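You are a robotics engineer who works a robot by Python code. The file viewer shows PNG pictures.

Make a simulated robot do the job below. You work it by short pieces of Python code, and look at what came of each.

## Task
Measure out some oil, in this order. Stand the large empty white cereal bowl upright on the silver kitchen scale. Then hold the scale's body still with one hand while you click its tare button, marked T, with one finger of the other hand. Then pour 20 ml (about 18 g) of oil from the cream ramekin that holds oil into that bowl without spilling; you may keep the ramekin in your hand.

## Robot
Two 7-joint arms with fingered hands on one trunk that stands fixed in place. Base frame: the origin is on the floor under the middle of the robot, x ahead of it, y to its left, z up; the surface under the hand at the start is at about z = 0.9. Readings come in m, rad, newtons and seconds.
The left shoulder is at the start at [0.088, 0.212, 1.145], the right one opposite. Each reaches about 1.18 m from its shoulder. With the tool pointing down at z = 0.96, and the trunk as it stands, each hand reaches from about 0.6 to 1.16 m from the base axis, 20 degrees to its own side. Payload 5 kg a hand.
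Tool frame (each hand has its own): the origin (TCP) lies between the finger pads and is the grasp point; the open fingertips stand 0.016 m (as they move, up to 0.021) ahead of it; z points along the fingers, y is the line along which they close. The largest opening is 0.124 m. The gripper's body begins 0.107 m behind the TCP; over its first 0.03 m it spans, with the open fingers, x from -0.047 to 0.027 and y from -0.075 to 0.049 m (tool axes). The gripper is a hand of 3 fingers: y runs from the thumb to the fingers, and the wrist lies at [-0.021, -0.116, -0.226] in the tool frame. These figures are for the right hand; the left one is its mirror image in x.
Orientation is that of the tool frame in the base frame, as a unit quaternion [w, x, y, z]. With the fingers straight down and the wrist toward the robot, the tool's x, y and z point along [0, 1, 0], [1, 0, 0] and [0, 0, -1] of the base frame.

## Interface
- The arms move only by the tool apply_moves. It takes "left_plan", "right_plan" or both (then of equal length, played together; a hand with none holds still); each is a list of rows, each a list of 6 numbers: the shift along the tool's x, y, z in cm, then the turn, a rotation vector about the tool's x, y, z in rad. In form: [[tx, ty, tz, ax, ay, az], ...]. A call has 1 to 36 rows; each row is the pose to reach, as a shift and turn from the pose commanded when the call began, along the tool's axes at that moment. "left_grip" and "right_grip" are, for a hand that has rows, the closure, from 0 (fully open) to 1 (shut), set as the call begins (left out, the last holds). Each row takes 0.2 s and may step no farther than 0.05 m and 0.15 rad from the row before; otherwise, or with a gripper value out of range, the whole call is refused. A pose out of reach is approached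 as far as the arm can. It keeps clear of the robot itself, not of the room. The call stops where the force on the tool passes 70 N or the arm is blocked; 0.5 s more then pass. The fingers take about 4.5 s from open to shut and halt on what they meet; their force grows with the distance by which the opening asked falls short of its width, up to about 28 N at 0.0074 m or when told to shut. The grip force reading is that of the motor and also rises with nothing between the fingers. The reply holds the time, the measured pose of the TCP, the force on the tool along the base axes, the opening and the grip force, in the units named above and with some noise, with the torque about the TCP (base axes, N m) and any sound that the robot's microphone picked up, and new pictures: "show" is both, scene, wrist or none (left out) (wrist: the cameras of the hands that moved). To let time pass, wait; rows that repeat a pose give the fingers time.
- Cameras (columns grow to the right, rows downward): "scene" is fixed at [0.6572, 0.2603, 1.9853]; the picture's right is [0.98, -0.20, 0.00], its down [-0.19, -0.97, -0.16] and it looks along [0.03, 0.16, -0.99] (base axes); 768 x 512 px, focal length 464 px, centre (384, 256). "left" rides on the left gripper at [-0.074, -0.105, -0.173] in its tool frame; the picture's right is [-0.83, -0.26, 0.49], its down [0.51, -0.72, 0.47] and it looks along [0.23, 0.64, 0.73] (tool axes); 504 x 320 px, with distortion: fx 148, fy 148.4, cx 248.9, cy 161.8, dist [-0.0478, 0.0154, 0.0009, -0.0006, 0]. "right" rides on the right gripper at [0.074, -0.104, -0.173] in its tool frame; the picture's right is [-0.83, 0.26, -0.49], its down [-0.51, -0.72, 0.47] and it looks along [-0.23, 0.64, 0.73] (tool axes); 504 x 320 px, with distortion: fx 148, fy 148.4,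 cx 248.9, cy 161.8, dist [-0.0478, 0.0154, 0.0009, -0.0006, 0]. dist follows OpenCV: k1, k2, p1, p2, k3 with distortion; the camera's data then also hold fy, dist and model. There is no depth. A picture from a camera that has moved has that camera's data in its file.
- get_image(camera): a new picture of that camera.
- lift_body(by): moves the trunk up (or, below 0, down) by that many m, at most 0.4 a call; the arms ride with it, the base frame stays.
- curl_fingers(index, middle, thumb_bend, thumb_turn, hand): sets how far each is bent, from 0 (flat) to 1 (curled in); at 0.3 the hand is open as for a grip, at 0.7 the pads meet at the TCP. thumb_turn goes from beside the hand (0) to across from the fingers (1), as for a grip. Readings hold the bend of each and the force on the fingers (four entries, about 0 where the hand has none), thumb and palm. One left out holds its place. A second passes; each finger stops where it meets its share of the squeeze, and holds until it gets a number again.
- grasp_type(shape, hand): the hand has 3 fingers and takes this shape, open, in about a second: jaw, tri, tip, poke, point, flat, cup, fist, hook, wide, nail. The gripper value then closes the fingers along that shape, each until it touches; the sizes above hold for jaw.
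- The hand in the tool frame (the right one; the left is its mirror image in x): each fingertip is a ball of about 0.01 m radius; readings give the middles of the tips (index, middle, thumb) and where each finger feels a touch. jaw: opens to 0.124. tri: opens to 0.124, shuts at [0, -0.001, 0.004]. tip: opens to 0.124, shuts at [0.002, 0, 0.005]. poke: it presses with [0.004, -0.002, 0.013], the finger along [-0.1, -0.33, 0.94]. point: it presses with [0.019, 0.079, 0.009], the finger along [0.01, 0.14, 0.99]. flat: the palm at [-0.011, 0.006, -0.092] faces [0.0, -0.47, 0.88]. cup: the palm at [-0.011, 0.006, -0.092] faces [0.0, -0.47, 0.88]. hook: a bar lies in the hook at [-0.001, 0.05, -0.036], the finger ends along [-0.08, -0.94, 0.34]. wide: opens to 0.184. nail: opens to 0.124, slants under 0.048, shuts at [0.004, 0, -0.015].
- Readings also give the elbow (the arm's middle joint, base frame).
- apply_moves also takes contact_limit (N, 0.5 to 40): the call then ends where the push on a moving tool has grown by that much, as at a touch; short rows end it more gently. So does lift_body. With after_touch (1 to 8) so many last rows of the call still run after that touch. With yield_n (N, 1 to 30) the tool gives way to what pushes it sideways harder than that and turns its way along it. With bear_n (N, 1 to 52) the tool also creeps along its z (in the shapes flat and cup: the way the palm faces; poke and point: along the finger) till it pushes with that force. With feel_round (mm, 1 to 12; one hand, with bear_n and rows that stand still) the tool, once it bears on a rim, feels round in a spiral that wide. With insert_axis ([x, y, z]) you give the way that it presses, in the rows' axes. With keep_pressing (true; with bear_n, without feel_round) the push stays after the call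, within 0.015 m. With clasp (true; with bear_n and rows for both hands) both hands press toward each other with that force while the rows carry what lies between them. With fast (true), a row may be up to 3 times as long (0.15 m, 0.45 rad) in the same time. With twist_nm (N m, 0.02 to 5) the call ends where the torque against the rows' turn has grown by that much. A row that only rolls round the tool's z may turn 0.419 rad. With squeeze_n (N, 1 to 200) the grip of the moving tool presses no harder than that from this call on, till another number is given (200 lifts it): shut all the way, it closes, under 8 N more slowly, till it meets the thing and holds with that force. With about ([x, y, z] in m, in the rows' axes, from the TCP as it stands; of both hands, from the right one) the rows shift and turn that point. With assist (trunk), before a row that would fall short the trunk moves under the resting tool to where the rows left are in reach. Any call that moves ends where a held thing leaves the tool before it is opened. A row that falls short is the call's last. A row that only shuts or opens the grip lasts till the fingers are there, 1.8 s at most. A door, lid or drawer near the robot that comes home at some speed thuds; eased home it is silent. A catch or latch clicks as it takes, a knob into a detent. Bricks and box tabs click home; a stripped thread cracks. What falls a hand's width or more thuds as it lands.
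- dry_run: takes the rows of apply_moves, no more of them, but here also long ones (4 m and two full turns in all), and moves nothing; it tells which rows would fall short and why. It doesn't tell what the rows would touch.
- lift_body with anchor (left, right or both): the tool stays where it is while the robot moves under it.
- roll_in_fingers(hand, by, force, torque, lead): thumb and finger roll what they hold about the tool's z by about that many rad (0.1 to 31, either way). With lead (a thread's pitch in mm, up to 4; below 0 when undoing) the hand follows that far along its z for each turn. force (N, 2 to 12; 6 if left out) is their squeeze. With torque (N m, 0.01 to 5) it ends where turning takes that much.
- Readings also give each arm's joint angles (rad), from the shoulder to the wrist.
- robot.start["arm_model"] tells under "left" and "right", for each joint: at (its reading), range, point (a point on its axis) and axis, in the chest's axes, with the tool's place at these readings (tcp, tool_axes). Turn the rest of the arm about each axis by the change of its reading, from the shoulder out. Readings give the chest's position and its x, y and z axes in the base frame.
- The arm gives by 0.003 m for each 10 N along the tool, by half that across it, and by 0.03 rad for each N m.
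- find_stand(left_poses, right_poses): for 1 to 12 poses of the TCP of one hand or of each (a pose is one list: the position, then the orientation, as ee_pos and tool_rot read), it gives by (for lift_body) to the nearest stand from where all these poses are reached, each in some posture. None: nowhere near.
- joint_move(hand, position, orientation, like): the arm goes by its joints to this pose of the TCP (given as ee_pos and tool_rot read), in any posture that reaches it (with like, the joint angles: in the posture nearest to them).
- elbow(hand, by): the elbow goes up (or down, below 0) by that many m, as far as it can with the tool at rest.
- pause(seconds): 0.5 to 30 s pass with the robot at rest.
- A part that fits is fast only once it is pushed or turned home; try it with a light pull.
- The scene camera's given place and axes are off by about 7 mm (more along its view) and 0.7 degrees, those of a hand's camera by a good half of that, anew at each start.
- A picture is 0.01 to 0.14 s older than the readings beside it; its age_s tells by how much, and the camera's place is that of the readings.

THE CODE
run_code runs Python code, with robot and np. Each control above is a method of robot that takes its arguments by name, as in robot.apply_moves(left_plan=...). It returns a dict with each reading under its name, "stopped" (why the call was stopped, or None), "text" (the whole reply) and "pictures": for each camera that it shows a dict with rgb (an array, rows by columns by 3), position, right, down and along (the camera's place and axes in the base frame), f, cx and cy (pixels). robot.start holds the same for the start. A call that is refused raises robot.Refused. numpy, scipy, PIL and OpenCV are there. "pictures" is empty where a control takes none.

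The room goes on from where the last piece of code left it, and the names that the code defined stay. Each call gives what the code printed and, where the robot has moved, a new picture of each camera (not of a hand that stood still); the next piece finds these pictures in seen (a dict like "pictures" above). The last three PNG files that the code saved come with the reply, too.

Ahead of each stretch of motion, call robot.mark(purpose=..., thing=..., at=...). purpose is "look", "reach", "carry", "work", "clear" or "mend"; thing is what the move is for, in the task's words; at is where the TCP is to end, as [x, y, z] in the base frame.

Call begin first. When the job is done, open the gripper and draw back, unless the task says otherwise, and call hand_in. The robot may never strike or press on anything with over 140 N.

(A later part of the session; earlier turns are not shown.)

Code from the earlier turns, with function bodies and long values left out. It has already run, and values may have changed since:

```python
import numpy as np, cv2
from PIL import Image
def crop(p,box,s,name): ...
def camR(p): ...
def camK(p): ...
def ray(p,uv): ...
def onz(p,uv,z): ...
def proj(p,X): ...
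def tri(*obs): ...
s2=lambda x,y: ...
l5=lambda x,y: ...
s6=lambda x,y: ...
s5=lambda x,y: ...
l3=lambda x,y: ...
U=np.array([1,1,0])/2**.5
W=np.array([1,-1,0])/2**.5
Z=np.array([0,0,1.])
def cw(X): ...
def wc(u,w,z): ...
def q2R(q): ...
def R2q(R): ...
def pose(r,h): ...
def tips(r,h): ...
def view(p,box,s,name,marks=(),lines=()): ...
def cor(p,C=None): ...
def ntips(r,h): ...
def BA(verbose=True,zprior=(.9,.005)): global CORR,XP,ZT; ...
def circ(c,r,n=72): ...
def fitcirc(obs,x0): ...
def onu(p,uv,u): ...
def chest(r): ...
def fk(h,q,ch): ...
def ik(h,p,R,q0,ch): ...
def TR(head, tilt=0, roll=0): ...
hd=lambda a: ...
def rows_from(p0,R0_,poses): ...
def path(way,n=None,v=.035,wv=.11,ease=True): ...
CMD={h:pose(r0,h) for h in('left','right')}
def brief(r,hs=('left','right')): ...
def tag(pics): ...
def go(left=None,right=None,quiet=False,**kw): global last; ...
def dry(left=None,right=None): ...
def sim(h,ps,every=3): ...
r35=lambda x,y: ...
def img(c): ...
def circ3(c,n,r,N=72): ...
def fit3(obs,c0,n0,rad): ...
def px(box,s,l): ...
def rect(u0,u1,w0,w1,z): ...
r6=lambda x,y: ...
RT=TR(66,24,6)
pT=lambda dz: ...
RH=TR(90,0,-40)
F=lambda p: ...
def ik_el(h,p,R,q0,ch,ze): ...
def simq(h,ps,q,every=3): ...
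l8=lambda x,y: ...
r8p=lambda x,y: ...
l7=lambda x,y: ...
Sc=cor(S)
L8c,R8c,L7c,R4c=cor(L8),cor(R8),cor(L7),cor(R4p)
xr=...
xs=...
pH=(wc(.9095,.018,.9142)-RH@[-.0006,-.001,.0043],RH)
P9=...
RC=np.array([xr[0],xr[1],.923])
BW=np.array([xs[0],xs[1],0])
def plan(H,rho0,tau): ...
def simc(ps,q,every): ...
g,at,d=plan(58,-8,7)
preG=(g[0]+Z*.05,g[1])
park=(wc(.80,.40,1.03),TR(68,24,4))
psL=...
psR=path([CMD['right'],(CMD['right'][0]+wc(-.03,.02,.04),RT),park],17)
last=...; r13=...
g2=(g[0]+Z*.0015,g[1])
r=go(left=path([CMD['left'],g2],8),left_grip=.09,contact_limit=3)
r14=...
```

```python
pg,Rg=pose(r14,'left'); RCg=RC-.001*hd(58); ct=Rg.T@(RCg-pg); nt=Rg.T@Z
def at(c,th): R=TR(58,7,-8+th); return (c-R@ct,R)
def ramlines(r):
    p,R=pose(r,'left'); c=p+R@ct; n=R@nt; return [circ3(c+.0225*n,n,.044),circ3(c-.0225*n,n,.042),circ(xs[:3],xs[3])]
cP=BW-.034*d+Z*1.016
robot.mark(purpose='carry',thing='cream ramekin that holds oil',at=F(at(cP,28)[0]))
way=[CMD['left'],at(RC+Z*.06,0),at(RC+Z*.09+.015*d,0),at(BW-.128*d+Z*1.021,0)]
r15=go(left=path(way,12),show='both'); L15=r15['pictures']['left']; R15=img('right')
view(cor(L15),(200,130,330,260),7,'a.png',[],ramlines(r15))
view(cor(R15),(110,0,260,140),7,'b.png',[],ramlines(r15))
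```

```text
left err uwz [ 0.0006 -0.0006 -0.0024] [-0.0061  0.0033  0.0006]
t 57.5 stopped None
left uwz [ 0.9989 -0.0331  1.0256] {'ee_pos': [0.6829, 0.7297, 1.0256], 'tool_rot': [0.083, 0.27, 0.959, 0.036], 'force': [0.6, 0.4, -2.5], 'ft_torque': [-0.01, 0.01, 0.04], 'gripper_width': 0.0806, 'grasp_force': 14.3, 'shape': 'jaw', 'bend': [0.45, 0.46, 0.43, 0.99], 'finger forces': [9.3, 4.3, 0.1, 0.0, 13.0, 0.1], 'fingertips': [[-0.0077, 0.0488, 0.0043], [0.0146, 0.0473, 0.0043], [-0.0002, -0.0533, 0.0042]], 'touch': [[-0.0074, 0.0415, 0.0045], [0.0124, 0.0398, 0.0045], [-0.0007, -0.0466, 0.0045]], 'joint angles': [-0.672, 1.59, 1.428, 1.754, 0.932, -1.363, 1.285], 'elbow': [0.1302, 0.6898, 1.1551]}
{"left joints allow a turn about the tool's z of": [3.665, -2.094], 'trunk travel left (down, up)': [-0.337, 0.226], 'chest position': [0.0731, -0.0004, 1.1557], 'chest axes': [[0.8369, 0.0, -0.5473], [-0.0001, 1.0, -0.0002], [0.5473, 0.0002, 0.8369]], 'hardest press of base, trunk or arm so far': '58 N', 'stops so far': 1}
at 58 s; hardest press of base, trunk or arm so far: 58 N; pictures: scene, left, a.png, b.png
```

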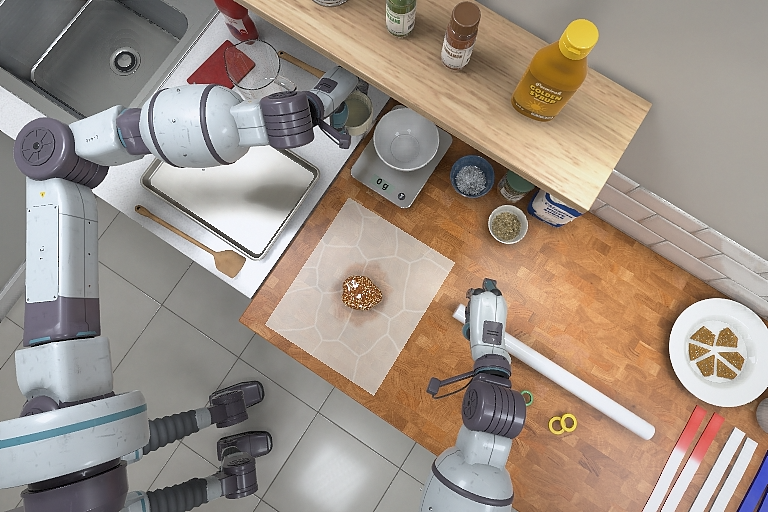

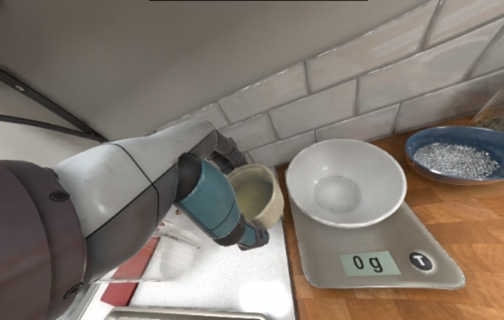

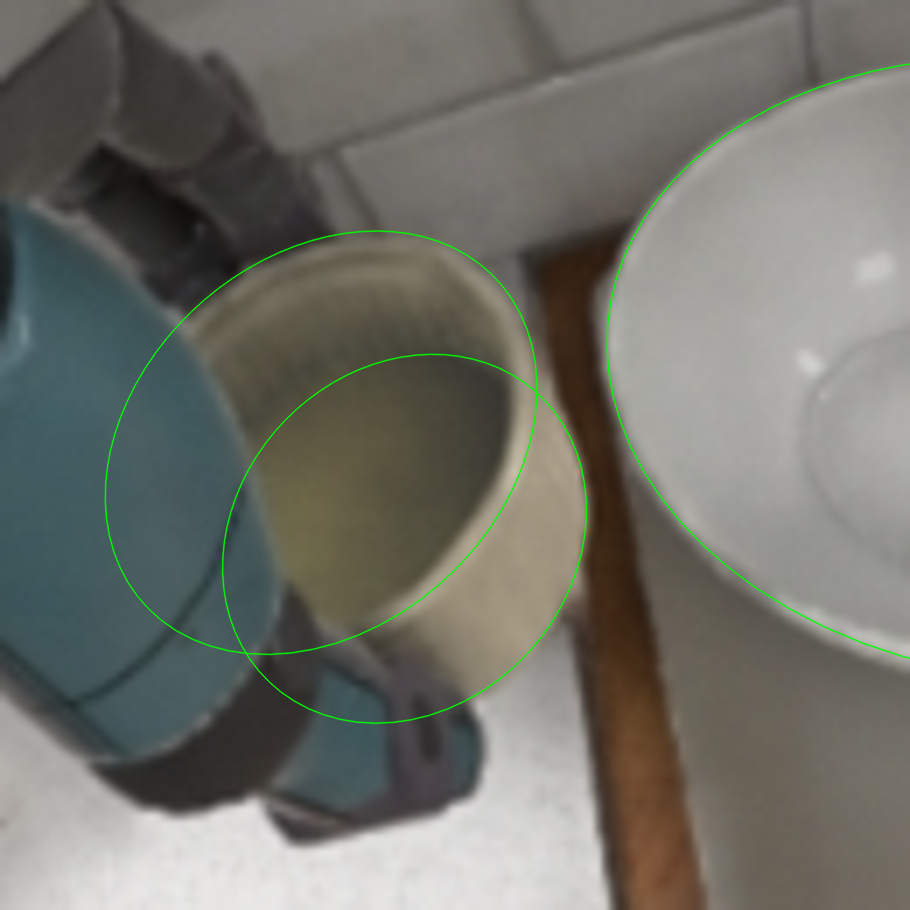

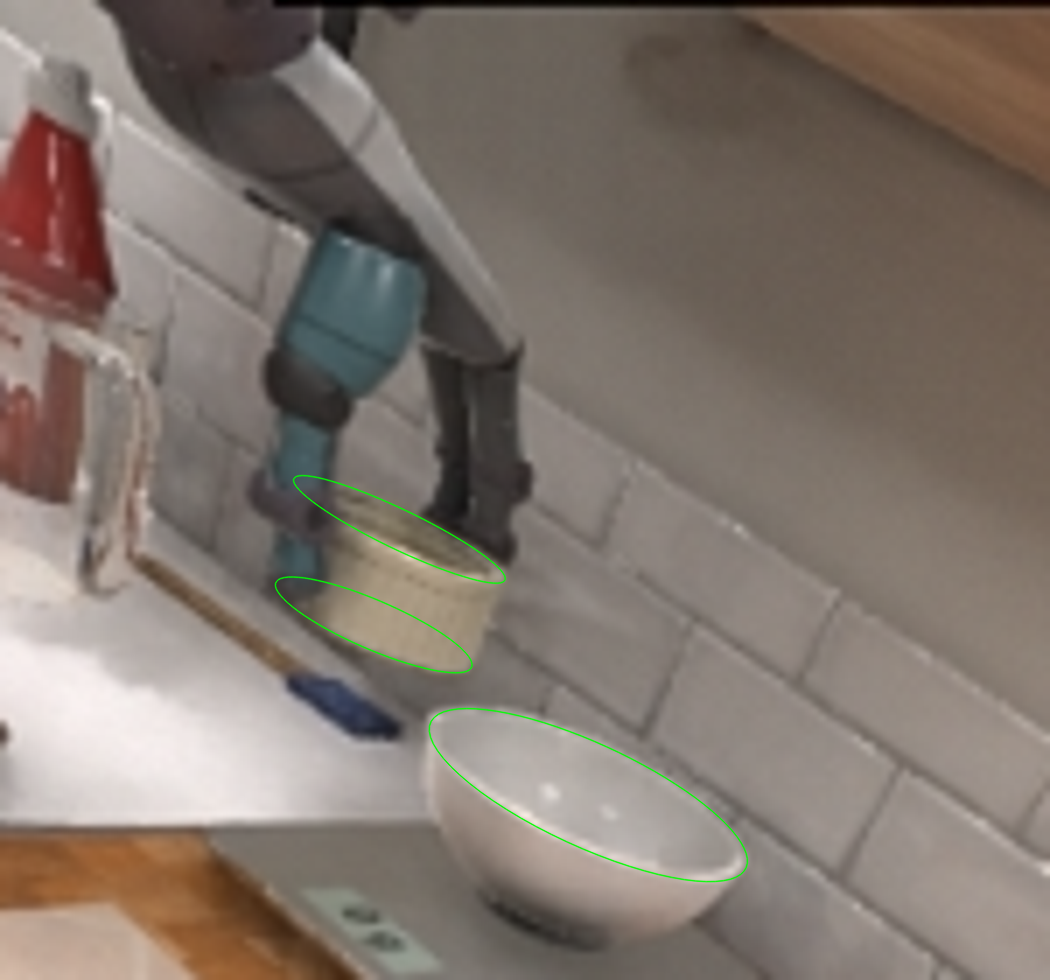

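```python
def clear(ps):
    rim=circ(xs[:3],xs[3]-.002,180); m=9; ft=np.array(last['left_fingertips']); m2=9
    for p,R in ps:
        c=p+R@ct;n=R@nt;v=rim-c;h=v@n;rr=np.linalg.norm(v-np.outer(h,n),axis=1)
        m=min(m,np.hypot(np.maximum(np.abs(h)-.023,0),np.maximum(rr-.044,0)).min())
        for t in p+ft@R.T: m2=min(m2,np.linalg.norm(rim-t,axis=1).min()-.015)
    return round(m,4),round(m2,4)
ps=path([CMD['left'],at(BW-.088*d+Z*1.021,6),at(cP,27)],14)
print(clear(ps),clear([at(cP,t) for t in range(27,62,3)]))
simc(ps+[at(cP,t) for t in range(30,62,4)],np.array(last['left_joint angles']),7); dry(left=ps+[at(cP,t) for t in range(30,62,4)])
def look(r,name=''):
    global Lp,Rp_
    Lp=r['pictures']['left'] if 'left' in r['pictures'] else img('left'); Rp_=img('right')
    view(cor(Lp),(200,110,400,290),6,'a.png')
    view(cor(Rp_),(130,50,240,160),8,'b.png')
if clear(ps)[0]>.007:
    r16=go(left=ps,show='both'); look(r16)
```

```text
(np.float64(0.0109), np.float64(0.015)) (np.float64(0.0135), np.float64(0.0149))
   6 [-0.68  1.81  1.39  1.63  0.89 -1.53  1.24] 0.0 elbow [ 0.636 -0.31   1.183] wrist [0.873 0.06  1.238] shelf min 0.1
   13 [-0.69  1.97  1.34  1.51  0.86 -1.67  1.14] 0.0 elbow [ 0.664 -0.238  1.201] wrist [0.892 0.141 1.228] shelf min 0.093
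   20 [-0.71  2.17  1.2   1.33  0.77 -1.87  0.88] 0.0 elbow [ 0.683 -0.148  1.216] wrist [0.912 0.229 1.181] shelf min 0.093
   21 [-0.71  2.2   1.17  1.31  0.76 -1.89  0.84] 0.0 elbow [ 0.685 -0.136  1.216] wrist [0.915 0.24  1.171] shelf min 0.093
every row is in reach
left fingertips at the last pose, as now bent (base frame): [[0.798, 0.715, 1.013], [0.784, 0.721, 1.03], [0.733, 0.637, 1.011]]
left err uwz [ 0.0005  0.0001 -0.0019] [0.0041 0.001  0.002 ]
t 60.8 stopped None
left uwz [1.0206 0.0623 1.0203] {'ee_pos': [0.7657, 0.6776, 1.0203], 'tool_rot': [-0.143, 0.28, 0.944, 0.105], 'force': [0.1, -0.4, -2.5], 'ft_torque': [-0.02, 0.02, -0.01], 'gripper_width': 0.0806, 'grasp_force': 13.8, 'shape': 'jaw', 'bend': [0.45, 0.46, 0.43, 0.99], 'finger forces': [8.9, 3.9, 0.1, 0.0, 12.7, 0.1], 'fingertips': [[-0.0091, 0.0493, 0.0048], [0.0161, 0.0456, 0.0053], [-0.0009, -0.0524, 0.0042]], 'touch': [[-0.0083, 0.042, 0.0044], [0.0131, 0.0392, 0.0041], [-0.0034, -0.0457, 0.0044]], 'joint angles': [-0.717, 1.972, 1.368, 1.504, 0.846, -1.679, 1.134], 'elbow': [0.3018, 0.6386, 1.1966]}
{"left joints allow a turn about the tool's z of": [2.618, -1.571], 'trunk travel left (down, up)': [-0.337, 0.226], 'chest position': [0.0734, -0.0005, 1.1551], 'chest axes': [[0.8366, -0.0001, -0.5479], [0.0001, 1.0, -0.0001], [0.5479, 0.0001, 0.8366]], 'hardest press of base, trunk or arm so far': '58 N', 'stops so far': 1}
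at 61 s; hardest press of base, trunk or arm so far: 58 N; pictures: scene, left, a.png, b.png
```

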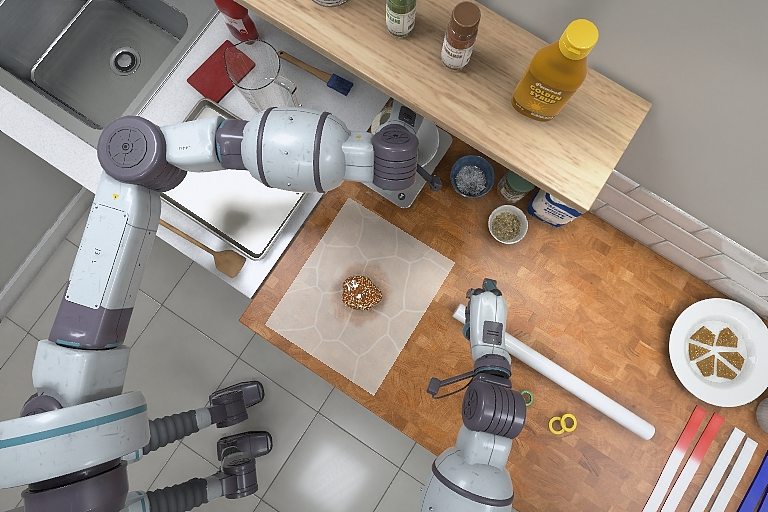

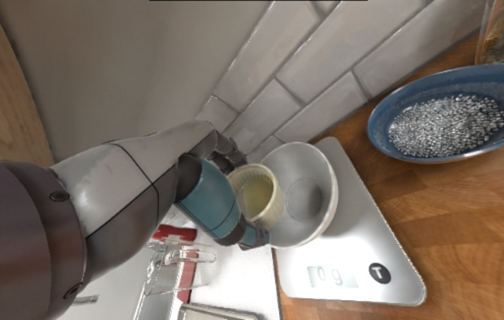

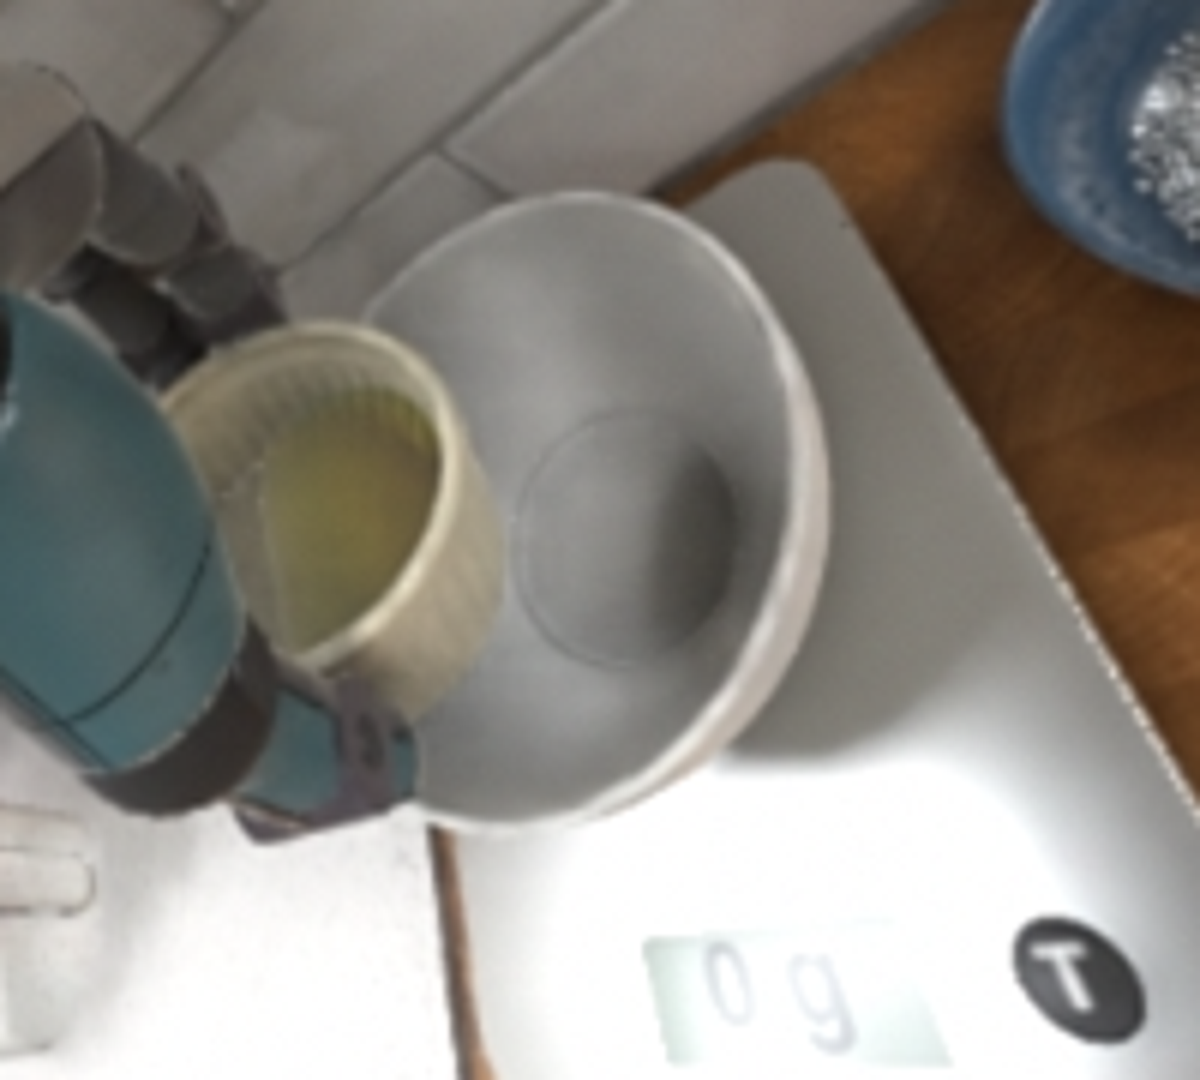

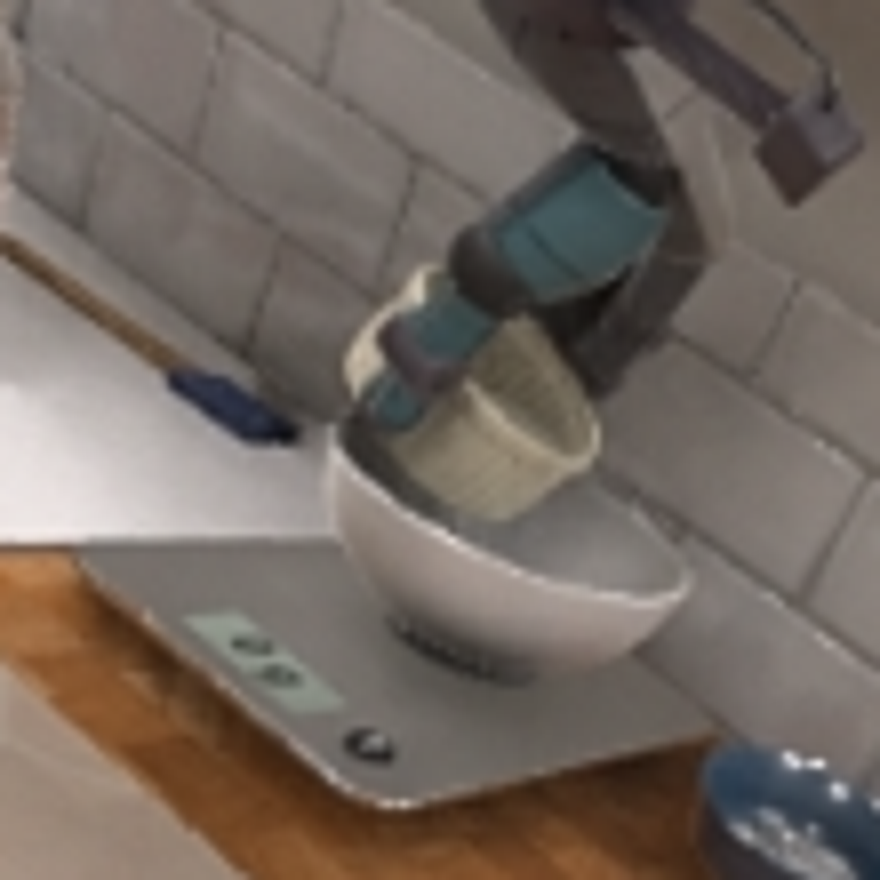

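```python
p,R=pose(r16,'left'); c=p+R@ct; n=R@nt; e1=np.cross(np.cross(n,-Z),n); e1/=np.linalg.norm(e1); print('tilt',np.degrees(np.arccos(n[2])))
for hb in (-.019,-.017,-.015):
    out=[]
    for u in px((200,110),6,[(265,470),(272,550),(290,640)]):
        o,v=ray(cor(Lp),u); X=o+v*((c+hb*n-o)@n)/(v@n); out.append(round((X-c)@e1,4))
    print(hb,out)
from scipy.optimize import brentq
def vol(h0,th,r):
    x=np.linspace(-r,r,800); return (np.clip(h0+x*np.tan(np.radians(th)),0,None)*2*np.sqrt(r*r-x*x)).sum()*(x[1]-x[0])*1e6
for V in (45,50,55,60,65):
    r_,Hh=.039,.039
    h0=brentq(lambda h:vol(h,27,r_)-V,-.05,.05)
    cap=lambda th:vol(Hh-.041*np.tan(np.radians(th)),th,r_)
    print(V,'level',round(V*1e-6/np.pi/r_**2,4),'edge',round(-h0/np.tan(np.radians(27)),4),'onset',round(brentq(lambda t:cap(t)-V,5,85),1),'end',round(brentq(lambda t:cap(t)-V+20,5,85),1))
def disp(p):
    uu,ww=np.meshgrid(np.linspace(.942,.909,132),np.linspace(.058,.128,280),indexing='ij')
    X=uu[...,None]*U+ww[...,None]*W+.9165*Z; m=(proj(cor(p),X.reshape(-1,3))-.5).reshape(132,280,2).astype('float32')
    im=cv2.remap(p['rgb'],m[...,0],m[...,1],cv2.INTER_CUBIC).astype(float); lo,hi=np.percentile(im,[.5,99.5]); return np.clip((im-lo)/(hi-lo+1)*255,0,255).astype('uint8')
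def look(r=None):
    global Lp,Rp_
    Lp=img('left'); Rp_=img('right'); Sp=img('scene')
    view(cor(Lp),(210,120,380,290),5,'a.png')
    a=view(cor(Rp_),(140,70,224,150),10,None); Image.fromarray(np.vstack([np.hstack([disp(Lp),disp(Rp_),disp(Sp)]),a])).save('b.png')
```

```text
tilt 27.35720986069824
-0.019 [np.float64(-0.014), np.float64(-0.0164), np.float64(-0.0162)]
-0.017 [np.float64(-0.0133), np.float64(-0.0157), np.float64(-0.0155)]
-0.015 [np.float64(-0.0126), np.float64(-0.015), np.float64(-0.0148)]
45 level 0.0094 edge -0.0162 onset 40.1 end 51.2
50 level 0.0105 edge -0.0188 onset 38.0 end 47.9
55 level 0.0115 edge -0.0214 onset 36.1 end 45.0
60 level 0.0126 edge -0.0238 onset 34.4 end 42.4
65 level 0.0136 edge -0.0261 onset 32.8 end 40.1
at 61 s; hardest press of base, trunk or arm so far: 58 N; pictures: none, as the robot has not moved
```

```python
robot.mark(purpose='work',thing='pour oil from the ramekin into the bowl',at=F(at(cP,51)[0]))
TH=27
def tilt(ths):
    global TH
    r=go(left=[at(cP,t) for t in ths],quiet=True); TH=ths[-1]
    p,R=pose(r,'left'); print('t',r['t'],r['stopped'],'tilt',round(np.degrees(np.arccos((R@nt)[2])),2),cw(p),r['left_force'],r['left_finger forces'],'elbow',r['left_elbow'],r['left_joint angles'],r.get('heard')); look(); return r
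r=tilt([28.5,30.5,32.5,34.5,36,37.3,38.4,39.3,40,40.6,41])
```

```text
t 63.2 None tilt 41.0 [1.0212 0.0636 1.0196] [-0.3, 0.3, -1.8] [8.9, 4.5, 0.1, 0.0, 13.2, 0.0] elbow [0.3428, 0.6128, 1.2062] [-0.726, 2.075, 1.314, 1.41, 0.798, -1.794, 1.0] None
at 63 s; hardest press of base, trunk or arm so far: 58 N; pictures: scene, left, a.png, b.png
```

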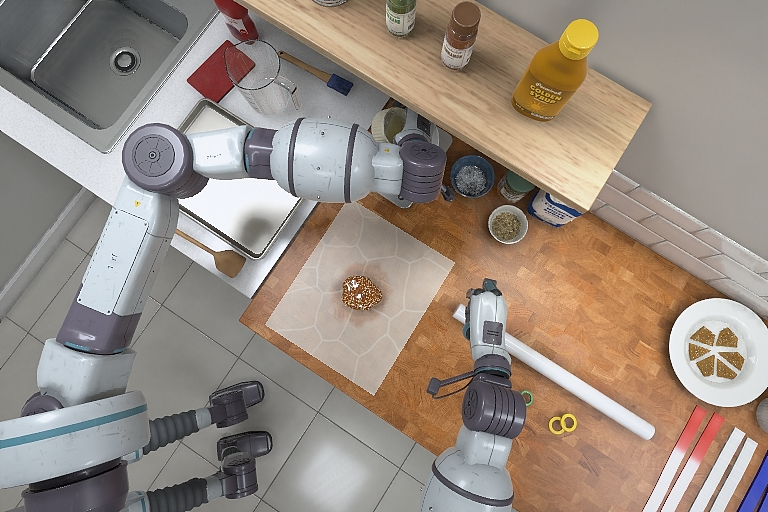

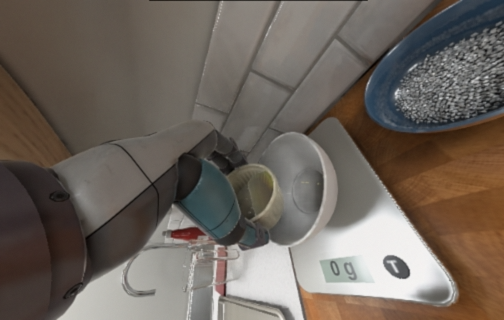

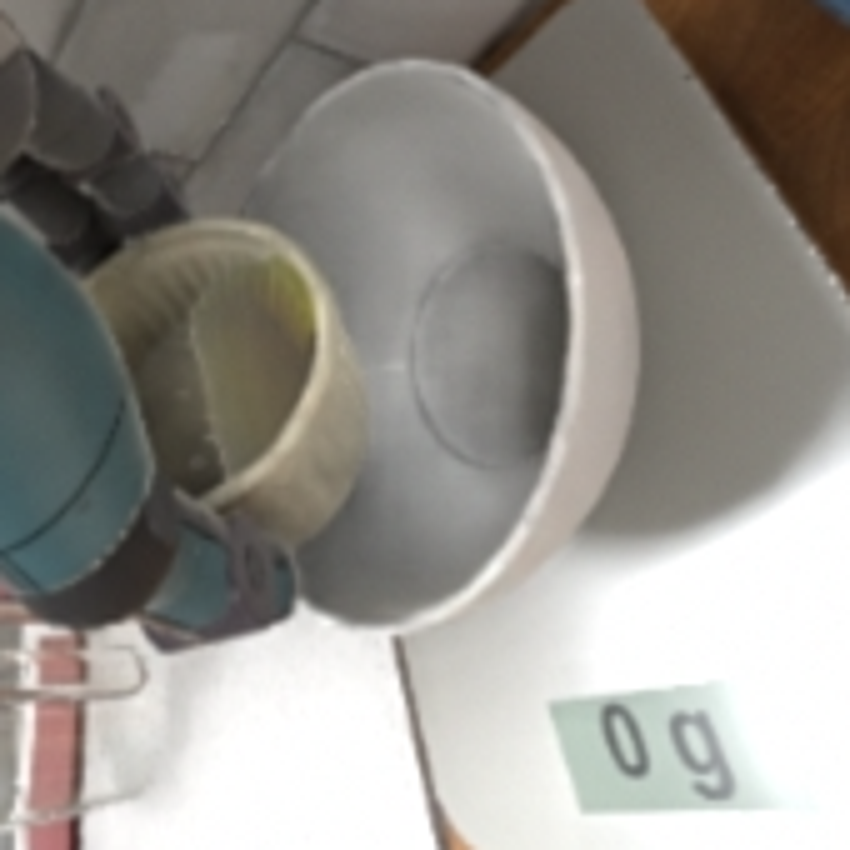

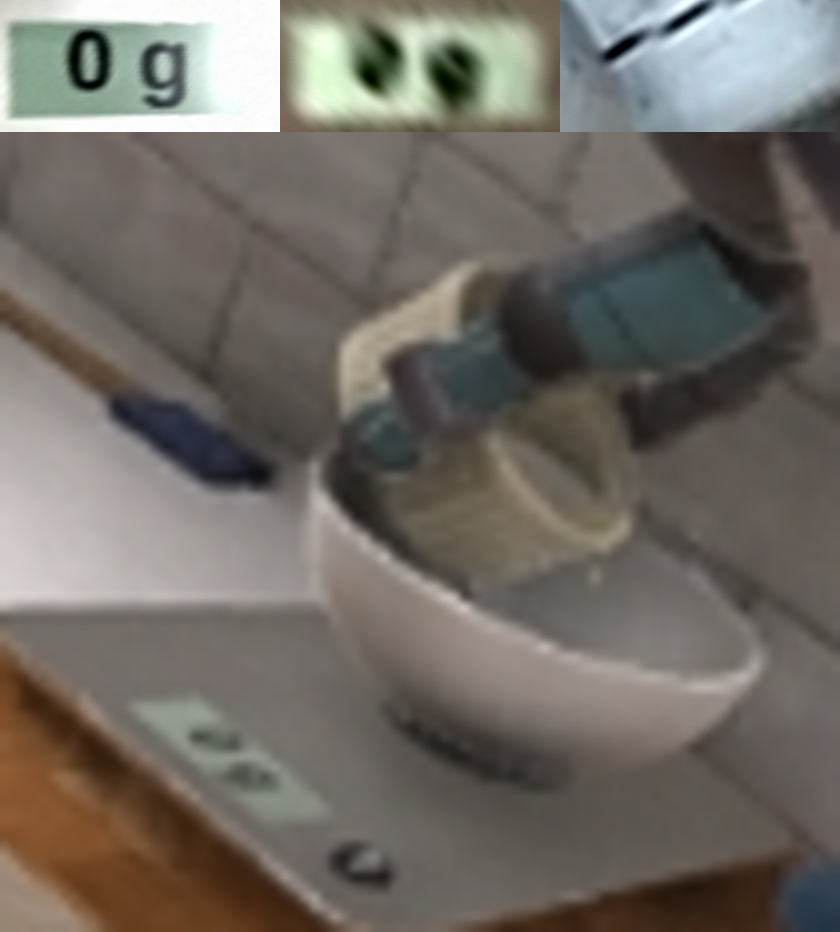

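```python
r=tilt(list(np.linspace(41.4,45,10)))
```

```text
t 65.9 None tilt 45.25 [1.0212 0.0634 1.0194] [0.5, -0.7, -2.5] [8.9, 4.4, 0.1, 0.0, 13.2, 0.0] elbow [0.3547, 0.606, 1.2044] [-0.724, 2.105, 1.285, 1.386, 0.782, -1.822, 0.962] None
at 66 s; hardest press of base, trunk or arm so far: 58 N; pictures: scene, left, a.png, b.png
```

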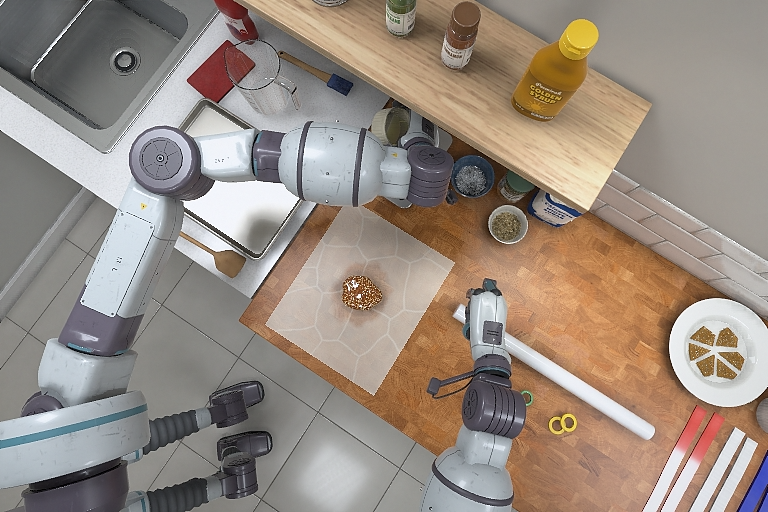

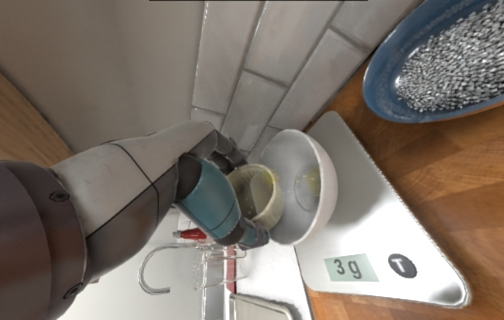

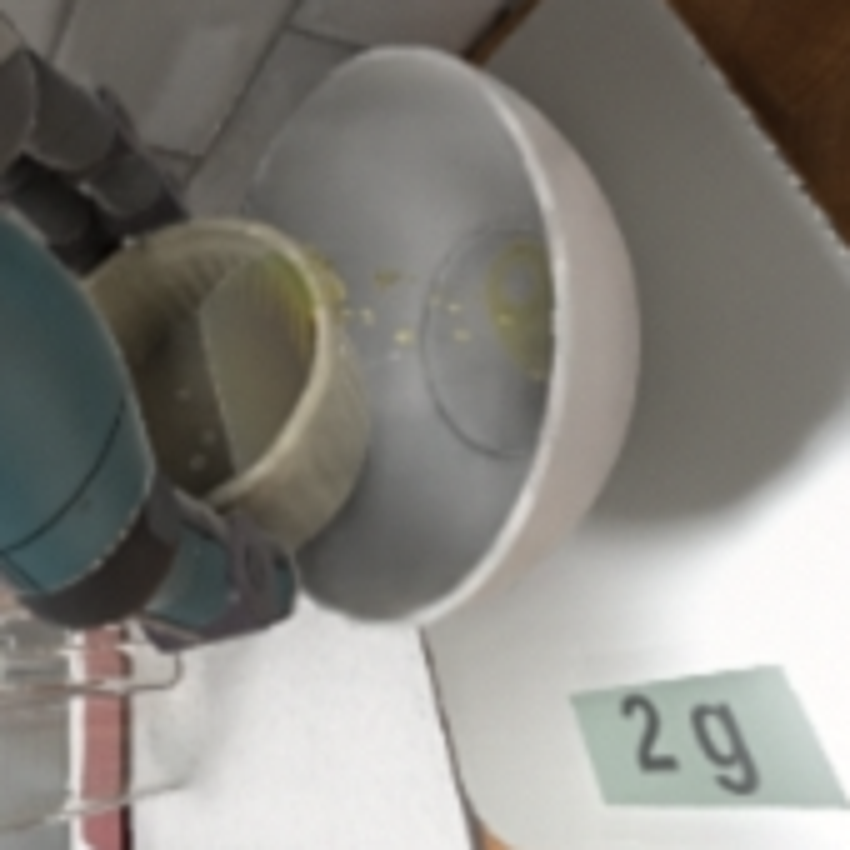

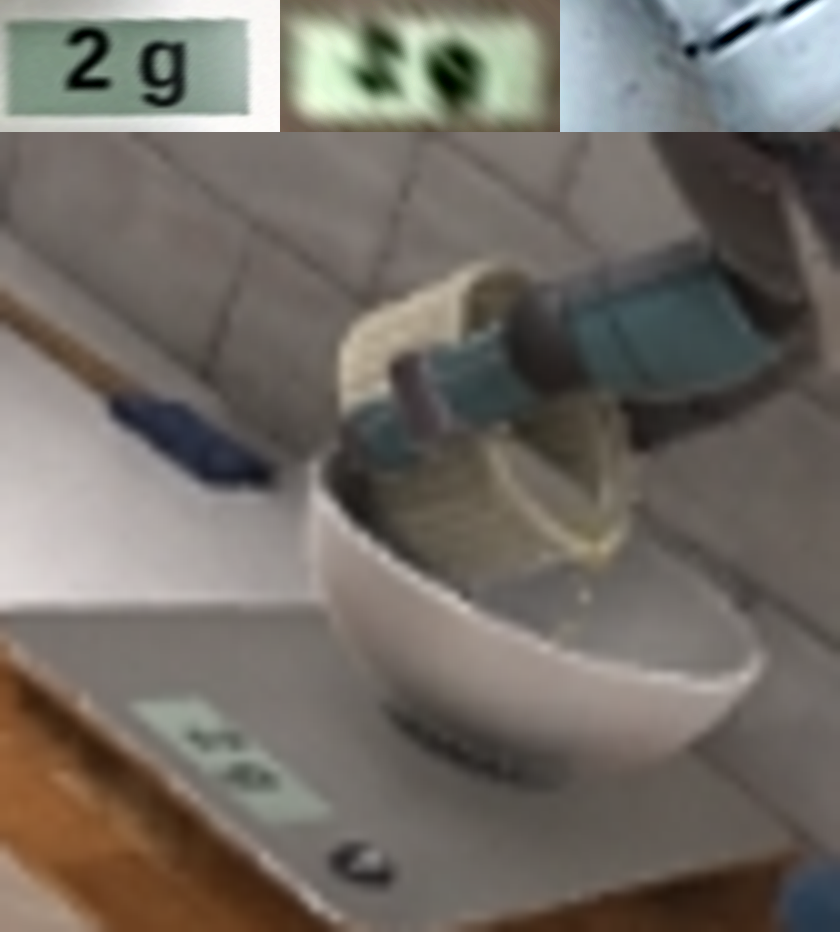

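```python
r=tilt(list(np.linspace(45.4,49,10)))
```

```text
t 71.4 None tilt 49.22 [1.0211 0.0636 1.0194] [-0.3, 0.3, -2.3] [9.5, 4.4, 0.1, 0.0, 13.0, 0.1] elbow [0.3656, 0.5995, 1.2097] [-0.724, 2.133, 1.26, 1.358, 0.775, -1.847, 0.922] None
at 72 s; hardest press of base, trunk or arm so far: 58 N; pictures: scene, left, a.png, b.png
```

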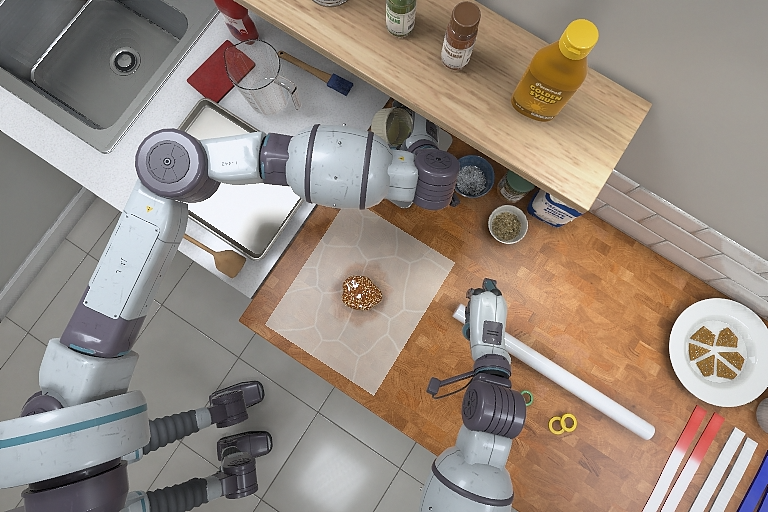

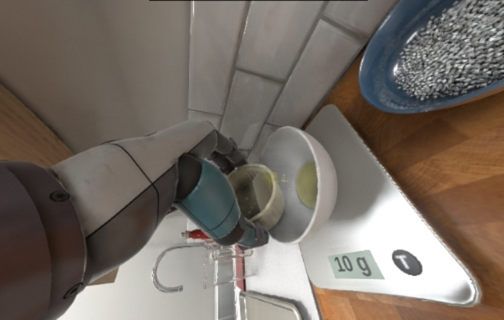

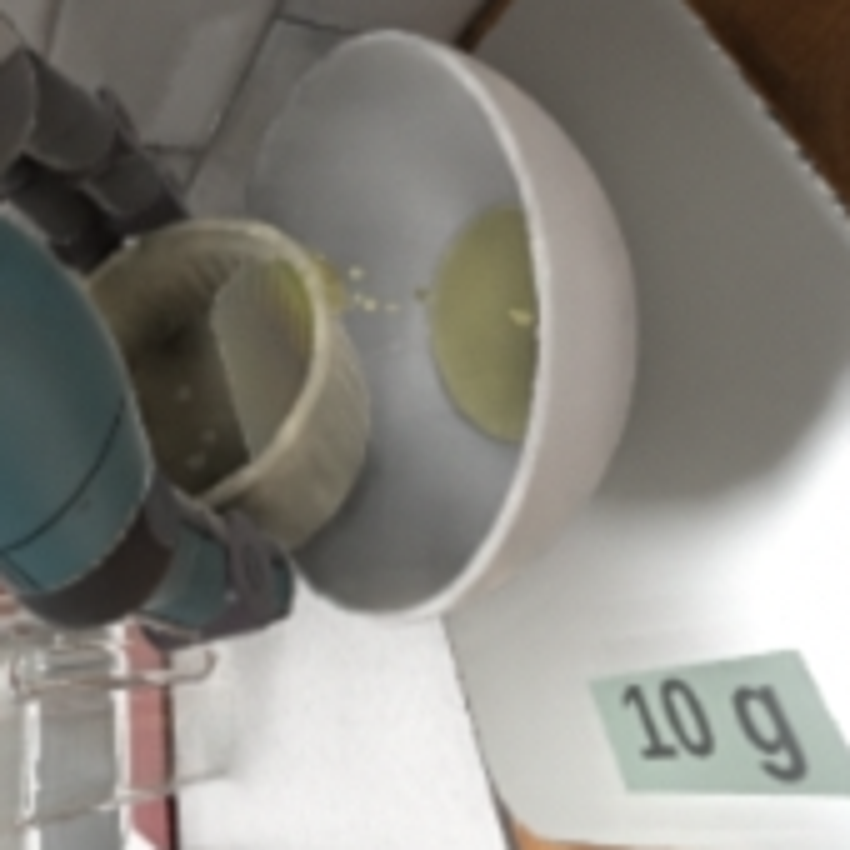

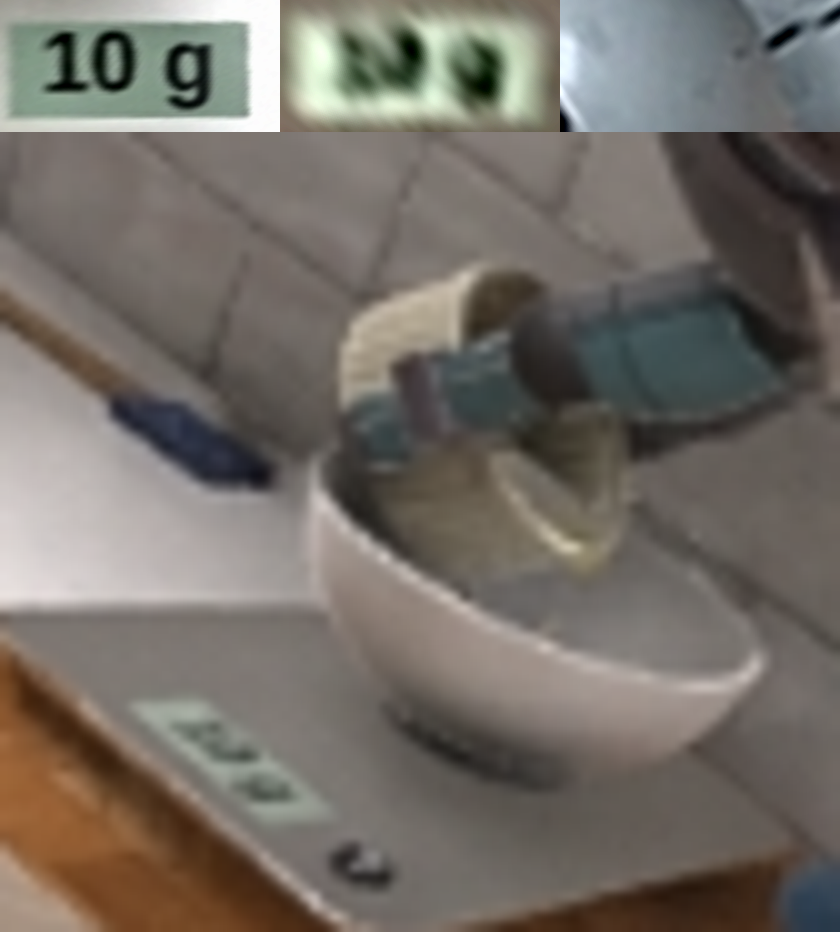

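```python
DS=[]
def snap():
    r=robot.get_image(camera='left'); p=tag(r['pictures'])['left']; DS.append((r.get('t'),p)); return p
snap()
r=go(left=[at(cP,t) for t in np.linspace(49.4,52,8)],quiet=True); TH=52; print(r['t'],r['stopped'])
snap()
print([t for t,_ in DS]); Image.fromarray(np.hstack([disp(p) for _,p in DS])).save('a.png')
```

```text
76.6 None
[None, None]
at 77 s; hardest press of base, trunk or arm so far: 58 N; pictures: scene, a.png
```

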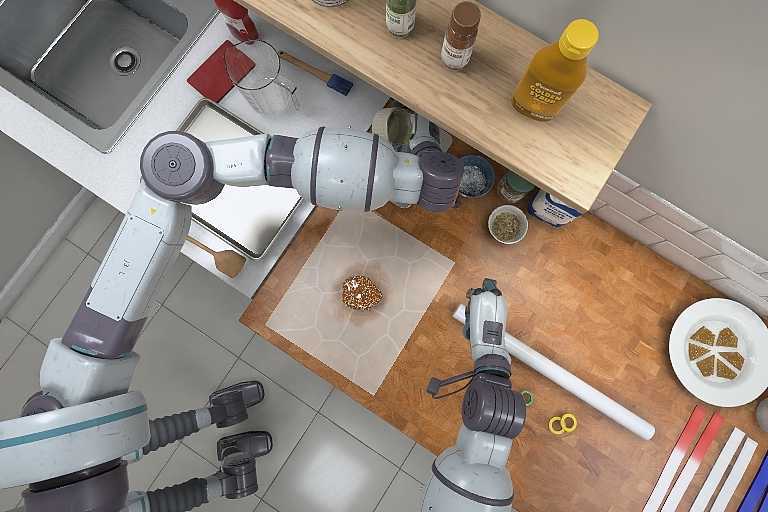

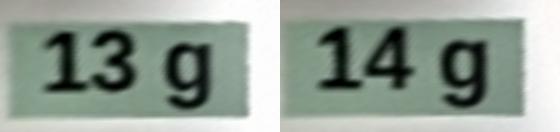

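```python
from PIL import ImageDraw, ImageFont
def normg(m):
    ys,xs_=np.where(m>.5); m=m[ys.min():ys.max()+1,xs_.min():xs_.max()+1]; m=cv2.GaussianBlur(cv2.resize(m.astype('float32'),(20,30),interpolation=cv2.INTER_AREA),(0,0),1.2); m=m-m.mean(); return m/np.linalg.norm(m)
TM={}
for k in range(10):
    try:
        im=Image.new('L',(120,140)); ImageDraw.Draw(im).text((20,10),str(k),fill=255,font=ImageFont.load_default(90),stroke_width=3); im=np.array(im)
    except Exception:
        im=np.zeros((140,120),'uint8'); cv2.putText(im,str(k),(15,110),cv2.FONT_HERSHEY_SIMPLEX,3,255,12)
    TM[k]=normg(im/255.)
def unit(p):
    g_=disp(p)[:,:,1].astype(float); bg=np.median(g_[30:110,30:230]); m=np.clip(1-g_/bg,0,1)
    n_,lab,st,ce=cv2.connectedComponentsWithStats((m>.55).astype('uint8')); idx=sorted([i for i in range(1,n_) if st[i,4]>200],key=lambda i:st[i,0])
    x0=st[idx[0],0]; t=normg(m[:,x0+46:x0+102]); sc={k:float((t*v).sum()) for k,v in TM.items()}; k=max(sc,key=sc.get); return k,round(sc[k],2)
print([unit(p) for _,p in DS]); DS=[]
k,s_=unit(snap()); print(k,s_)
for i in range(6):
    if k in (8,9,0): break
    r=go(left=[at(cP,TH+.08*j) for j in (1,2,3)],quiet=True); TH+=.24
    k,s_=unit(snap()); print(r['t'],TH,k,s_)
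r=go(left=[at(cP,t) for t in (TH-.3,TH-1.2,TH-3,TH-6,43,40,37,35,34)],quiet=True); TH=34; print(r['t'],r['stopped'])
snap(); look(); Image.fromarray(np.hstack([cv2.resize(disp(p),(168,80)) for _,p in DS])).save('c.png')
```

```text
[(3, 0.83), (4, 0.83)]
5 0.81
78.9 52.24 5 0.81
79.7 52.480000000000004 5 0.79
80.5 52.720000000000006 7 0.95
81.3 52.96000000000001 7 0.93
82.2 53.20000000000001 8 0.89
84.3 None
at 84 s; hardest press of base, trunk or arm so far: 58 N; pictures: scene, left, a.png, b.png, c.png
```

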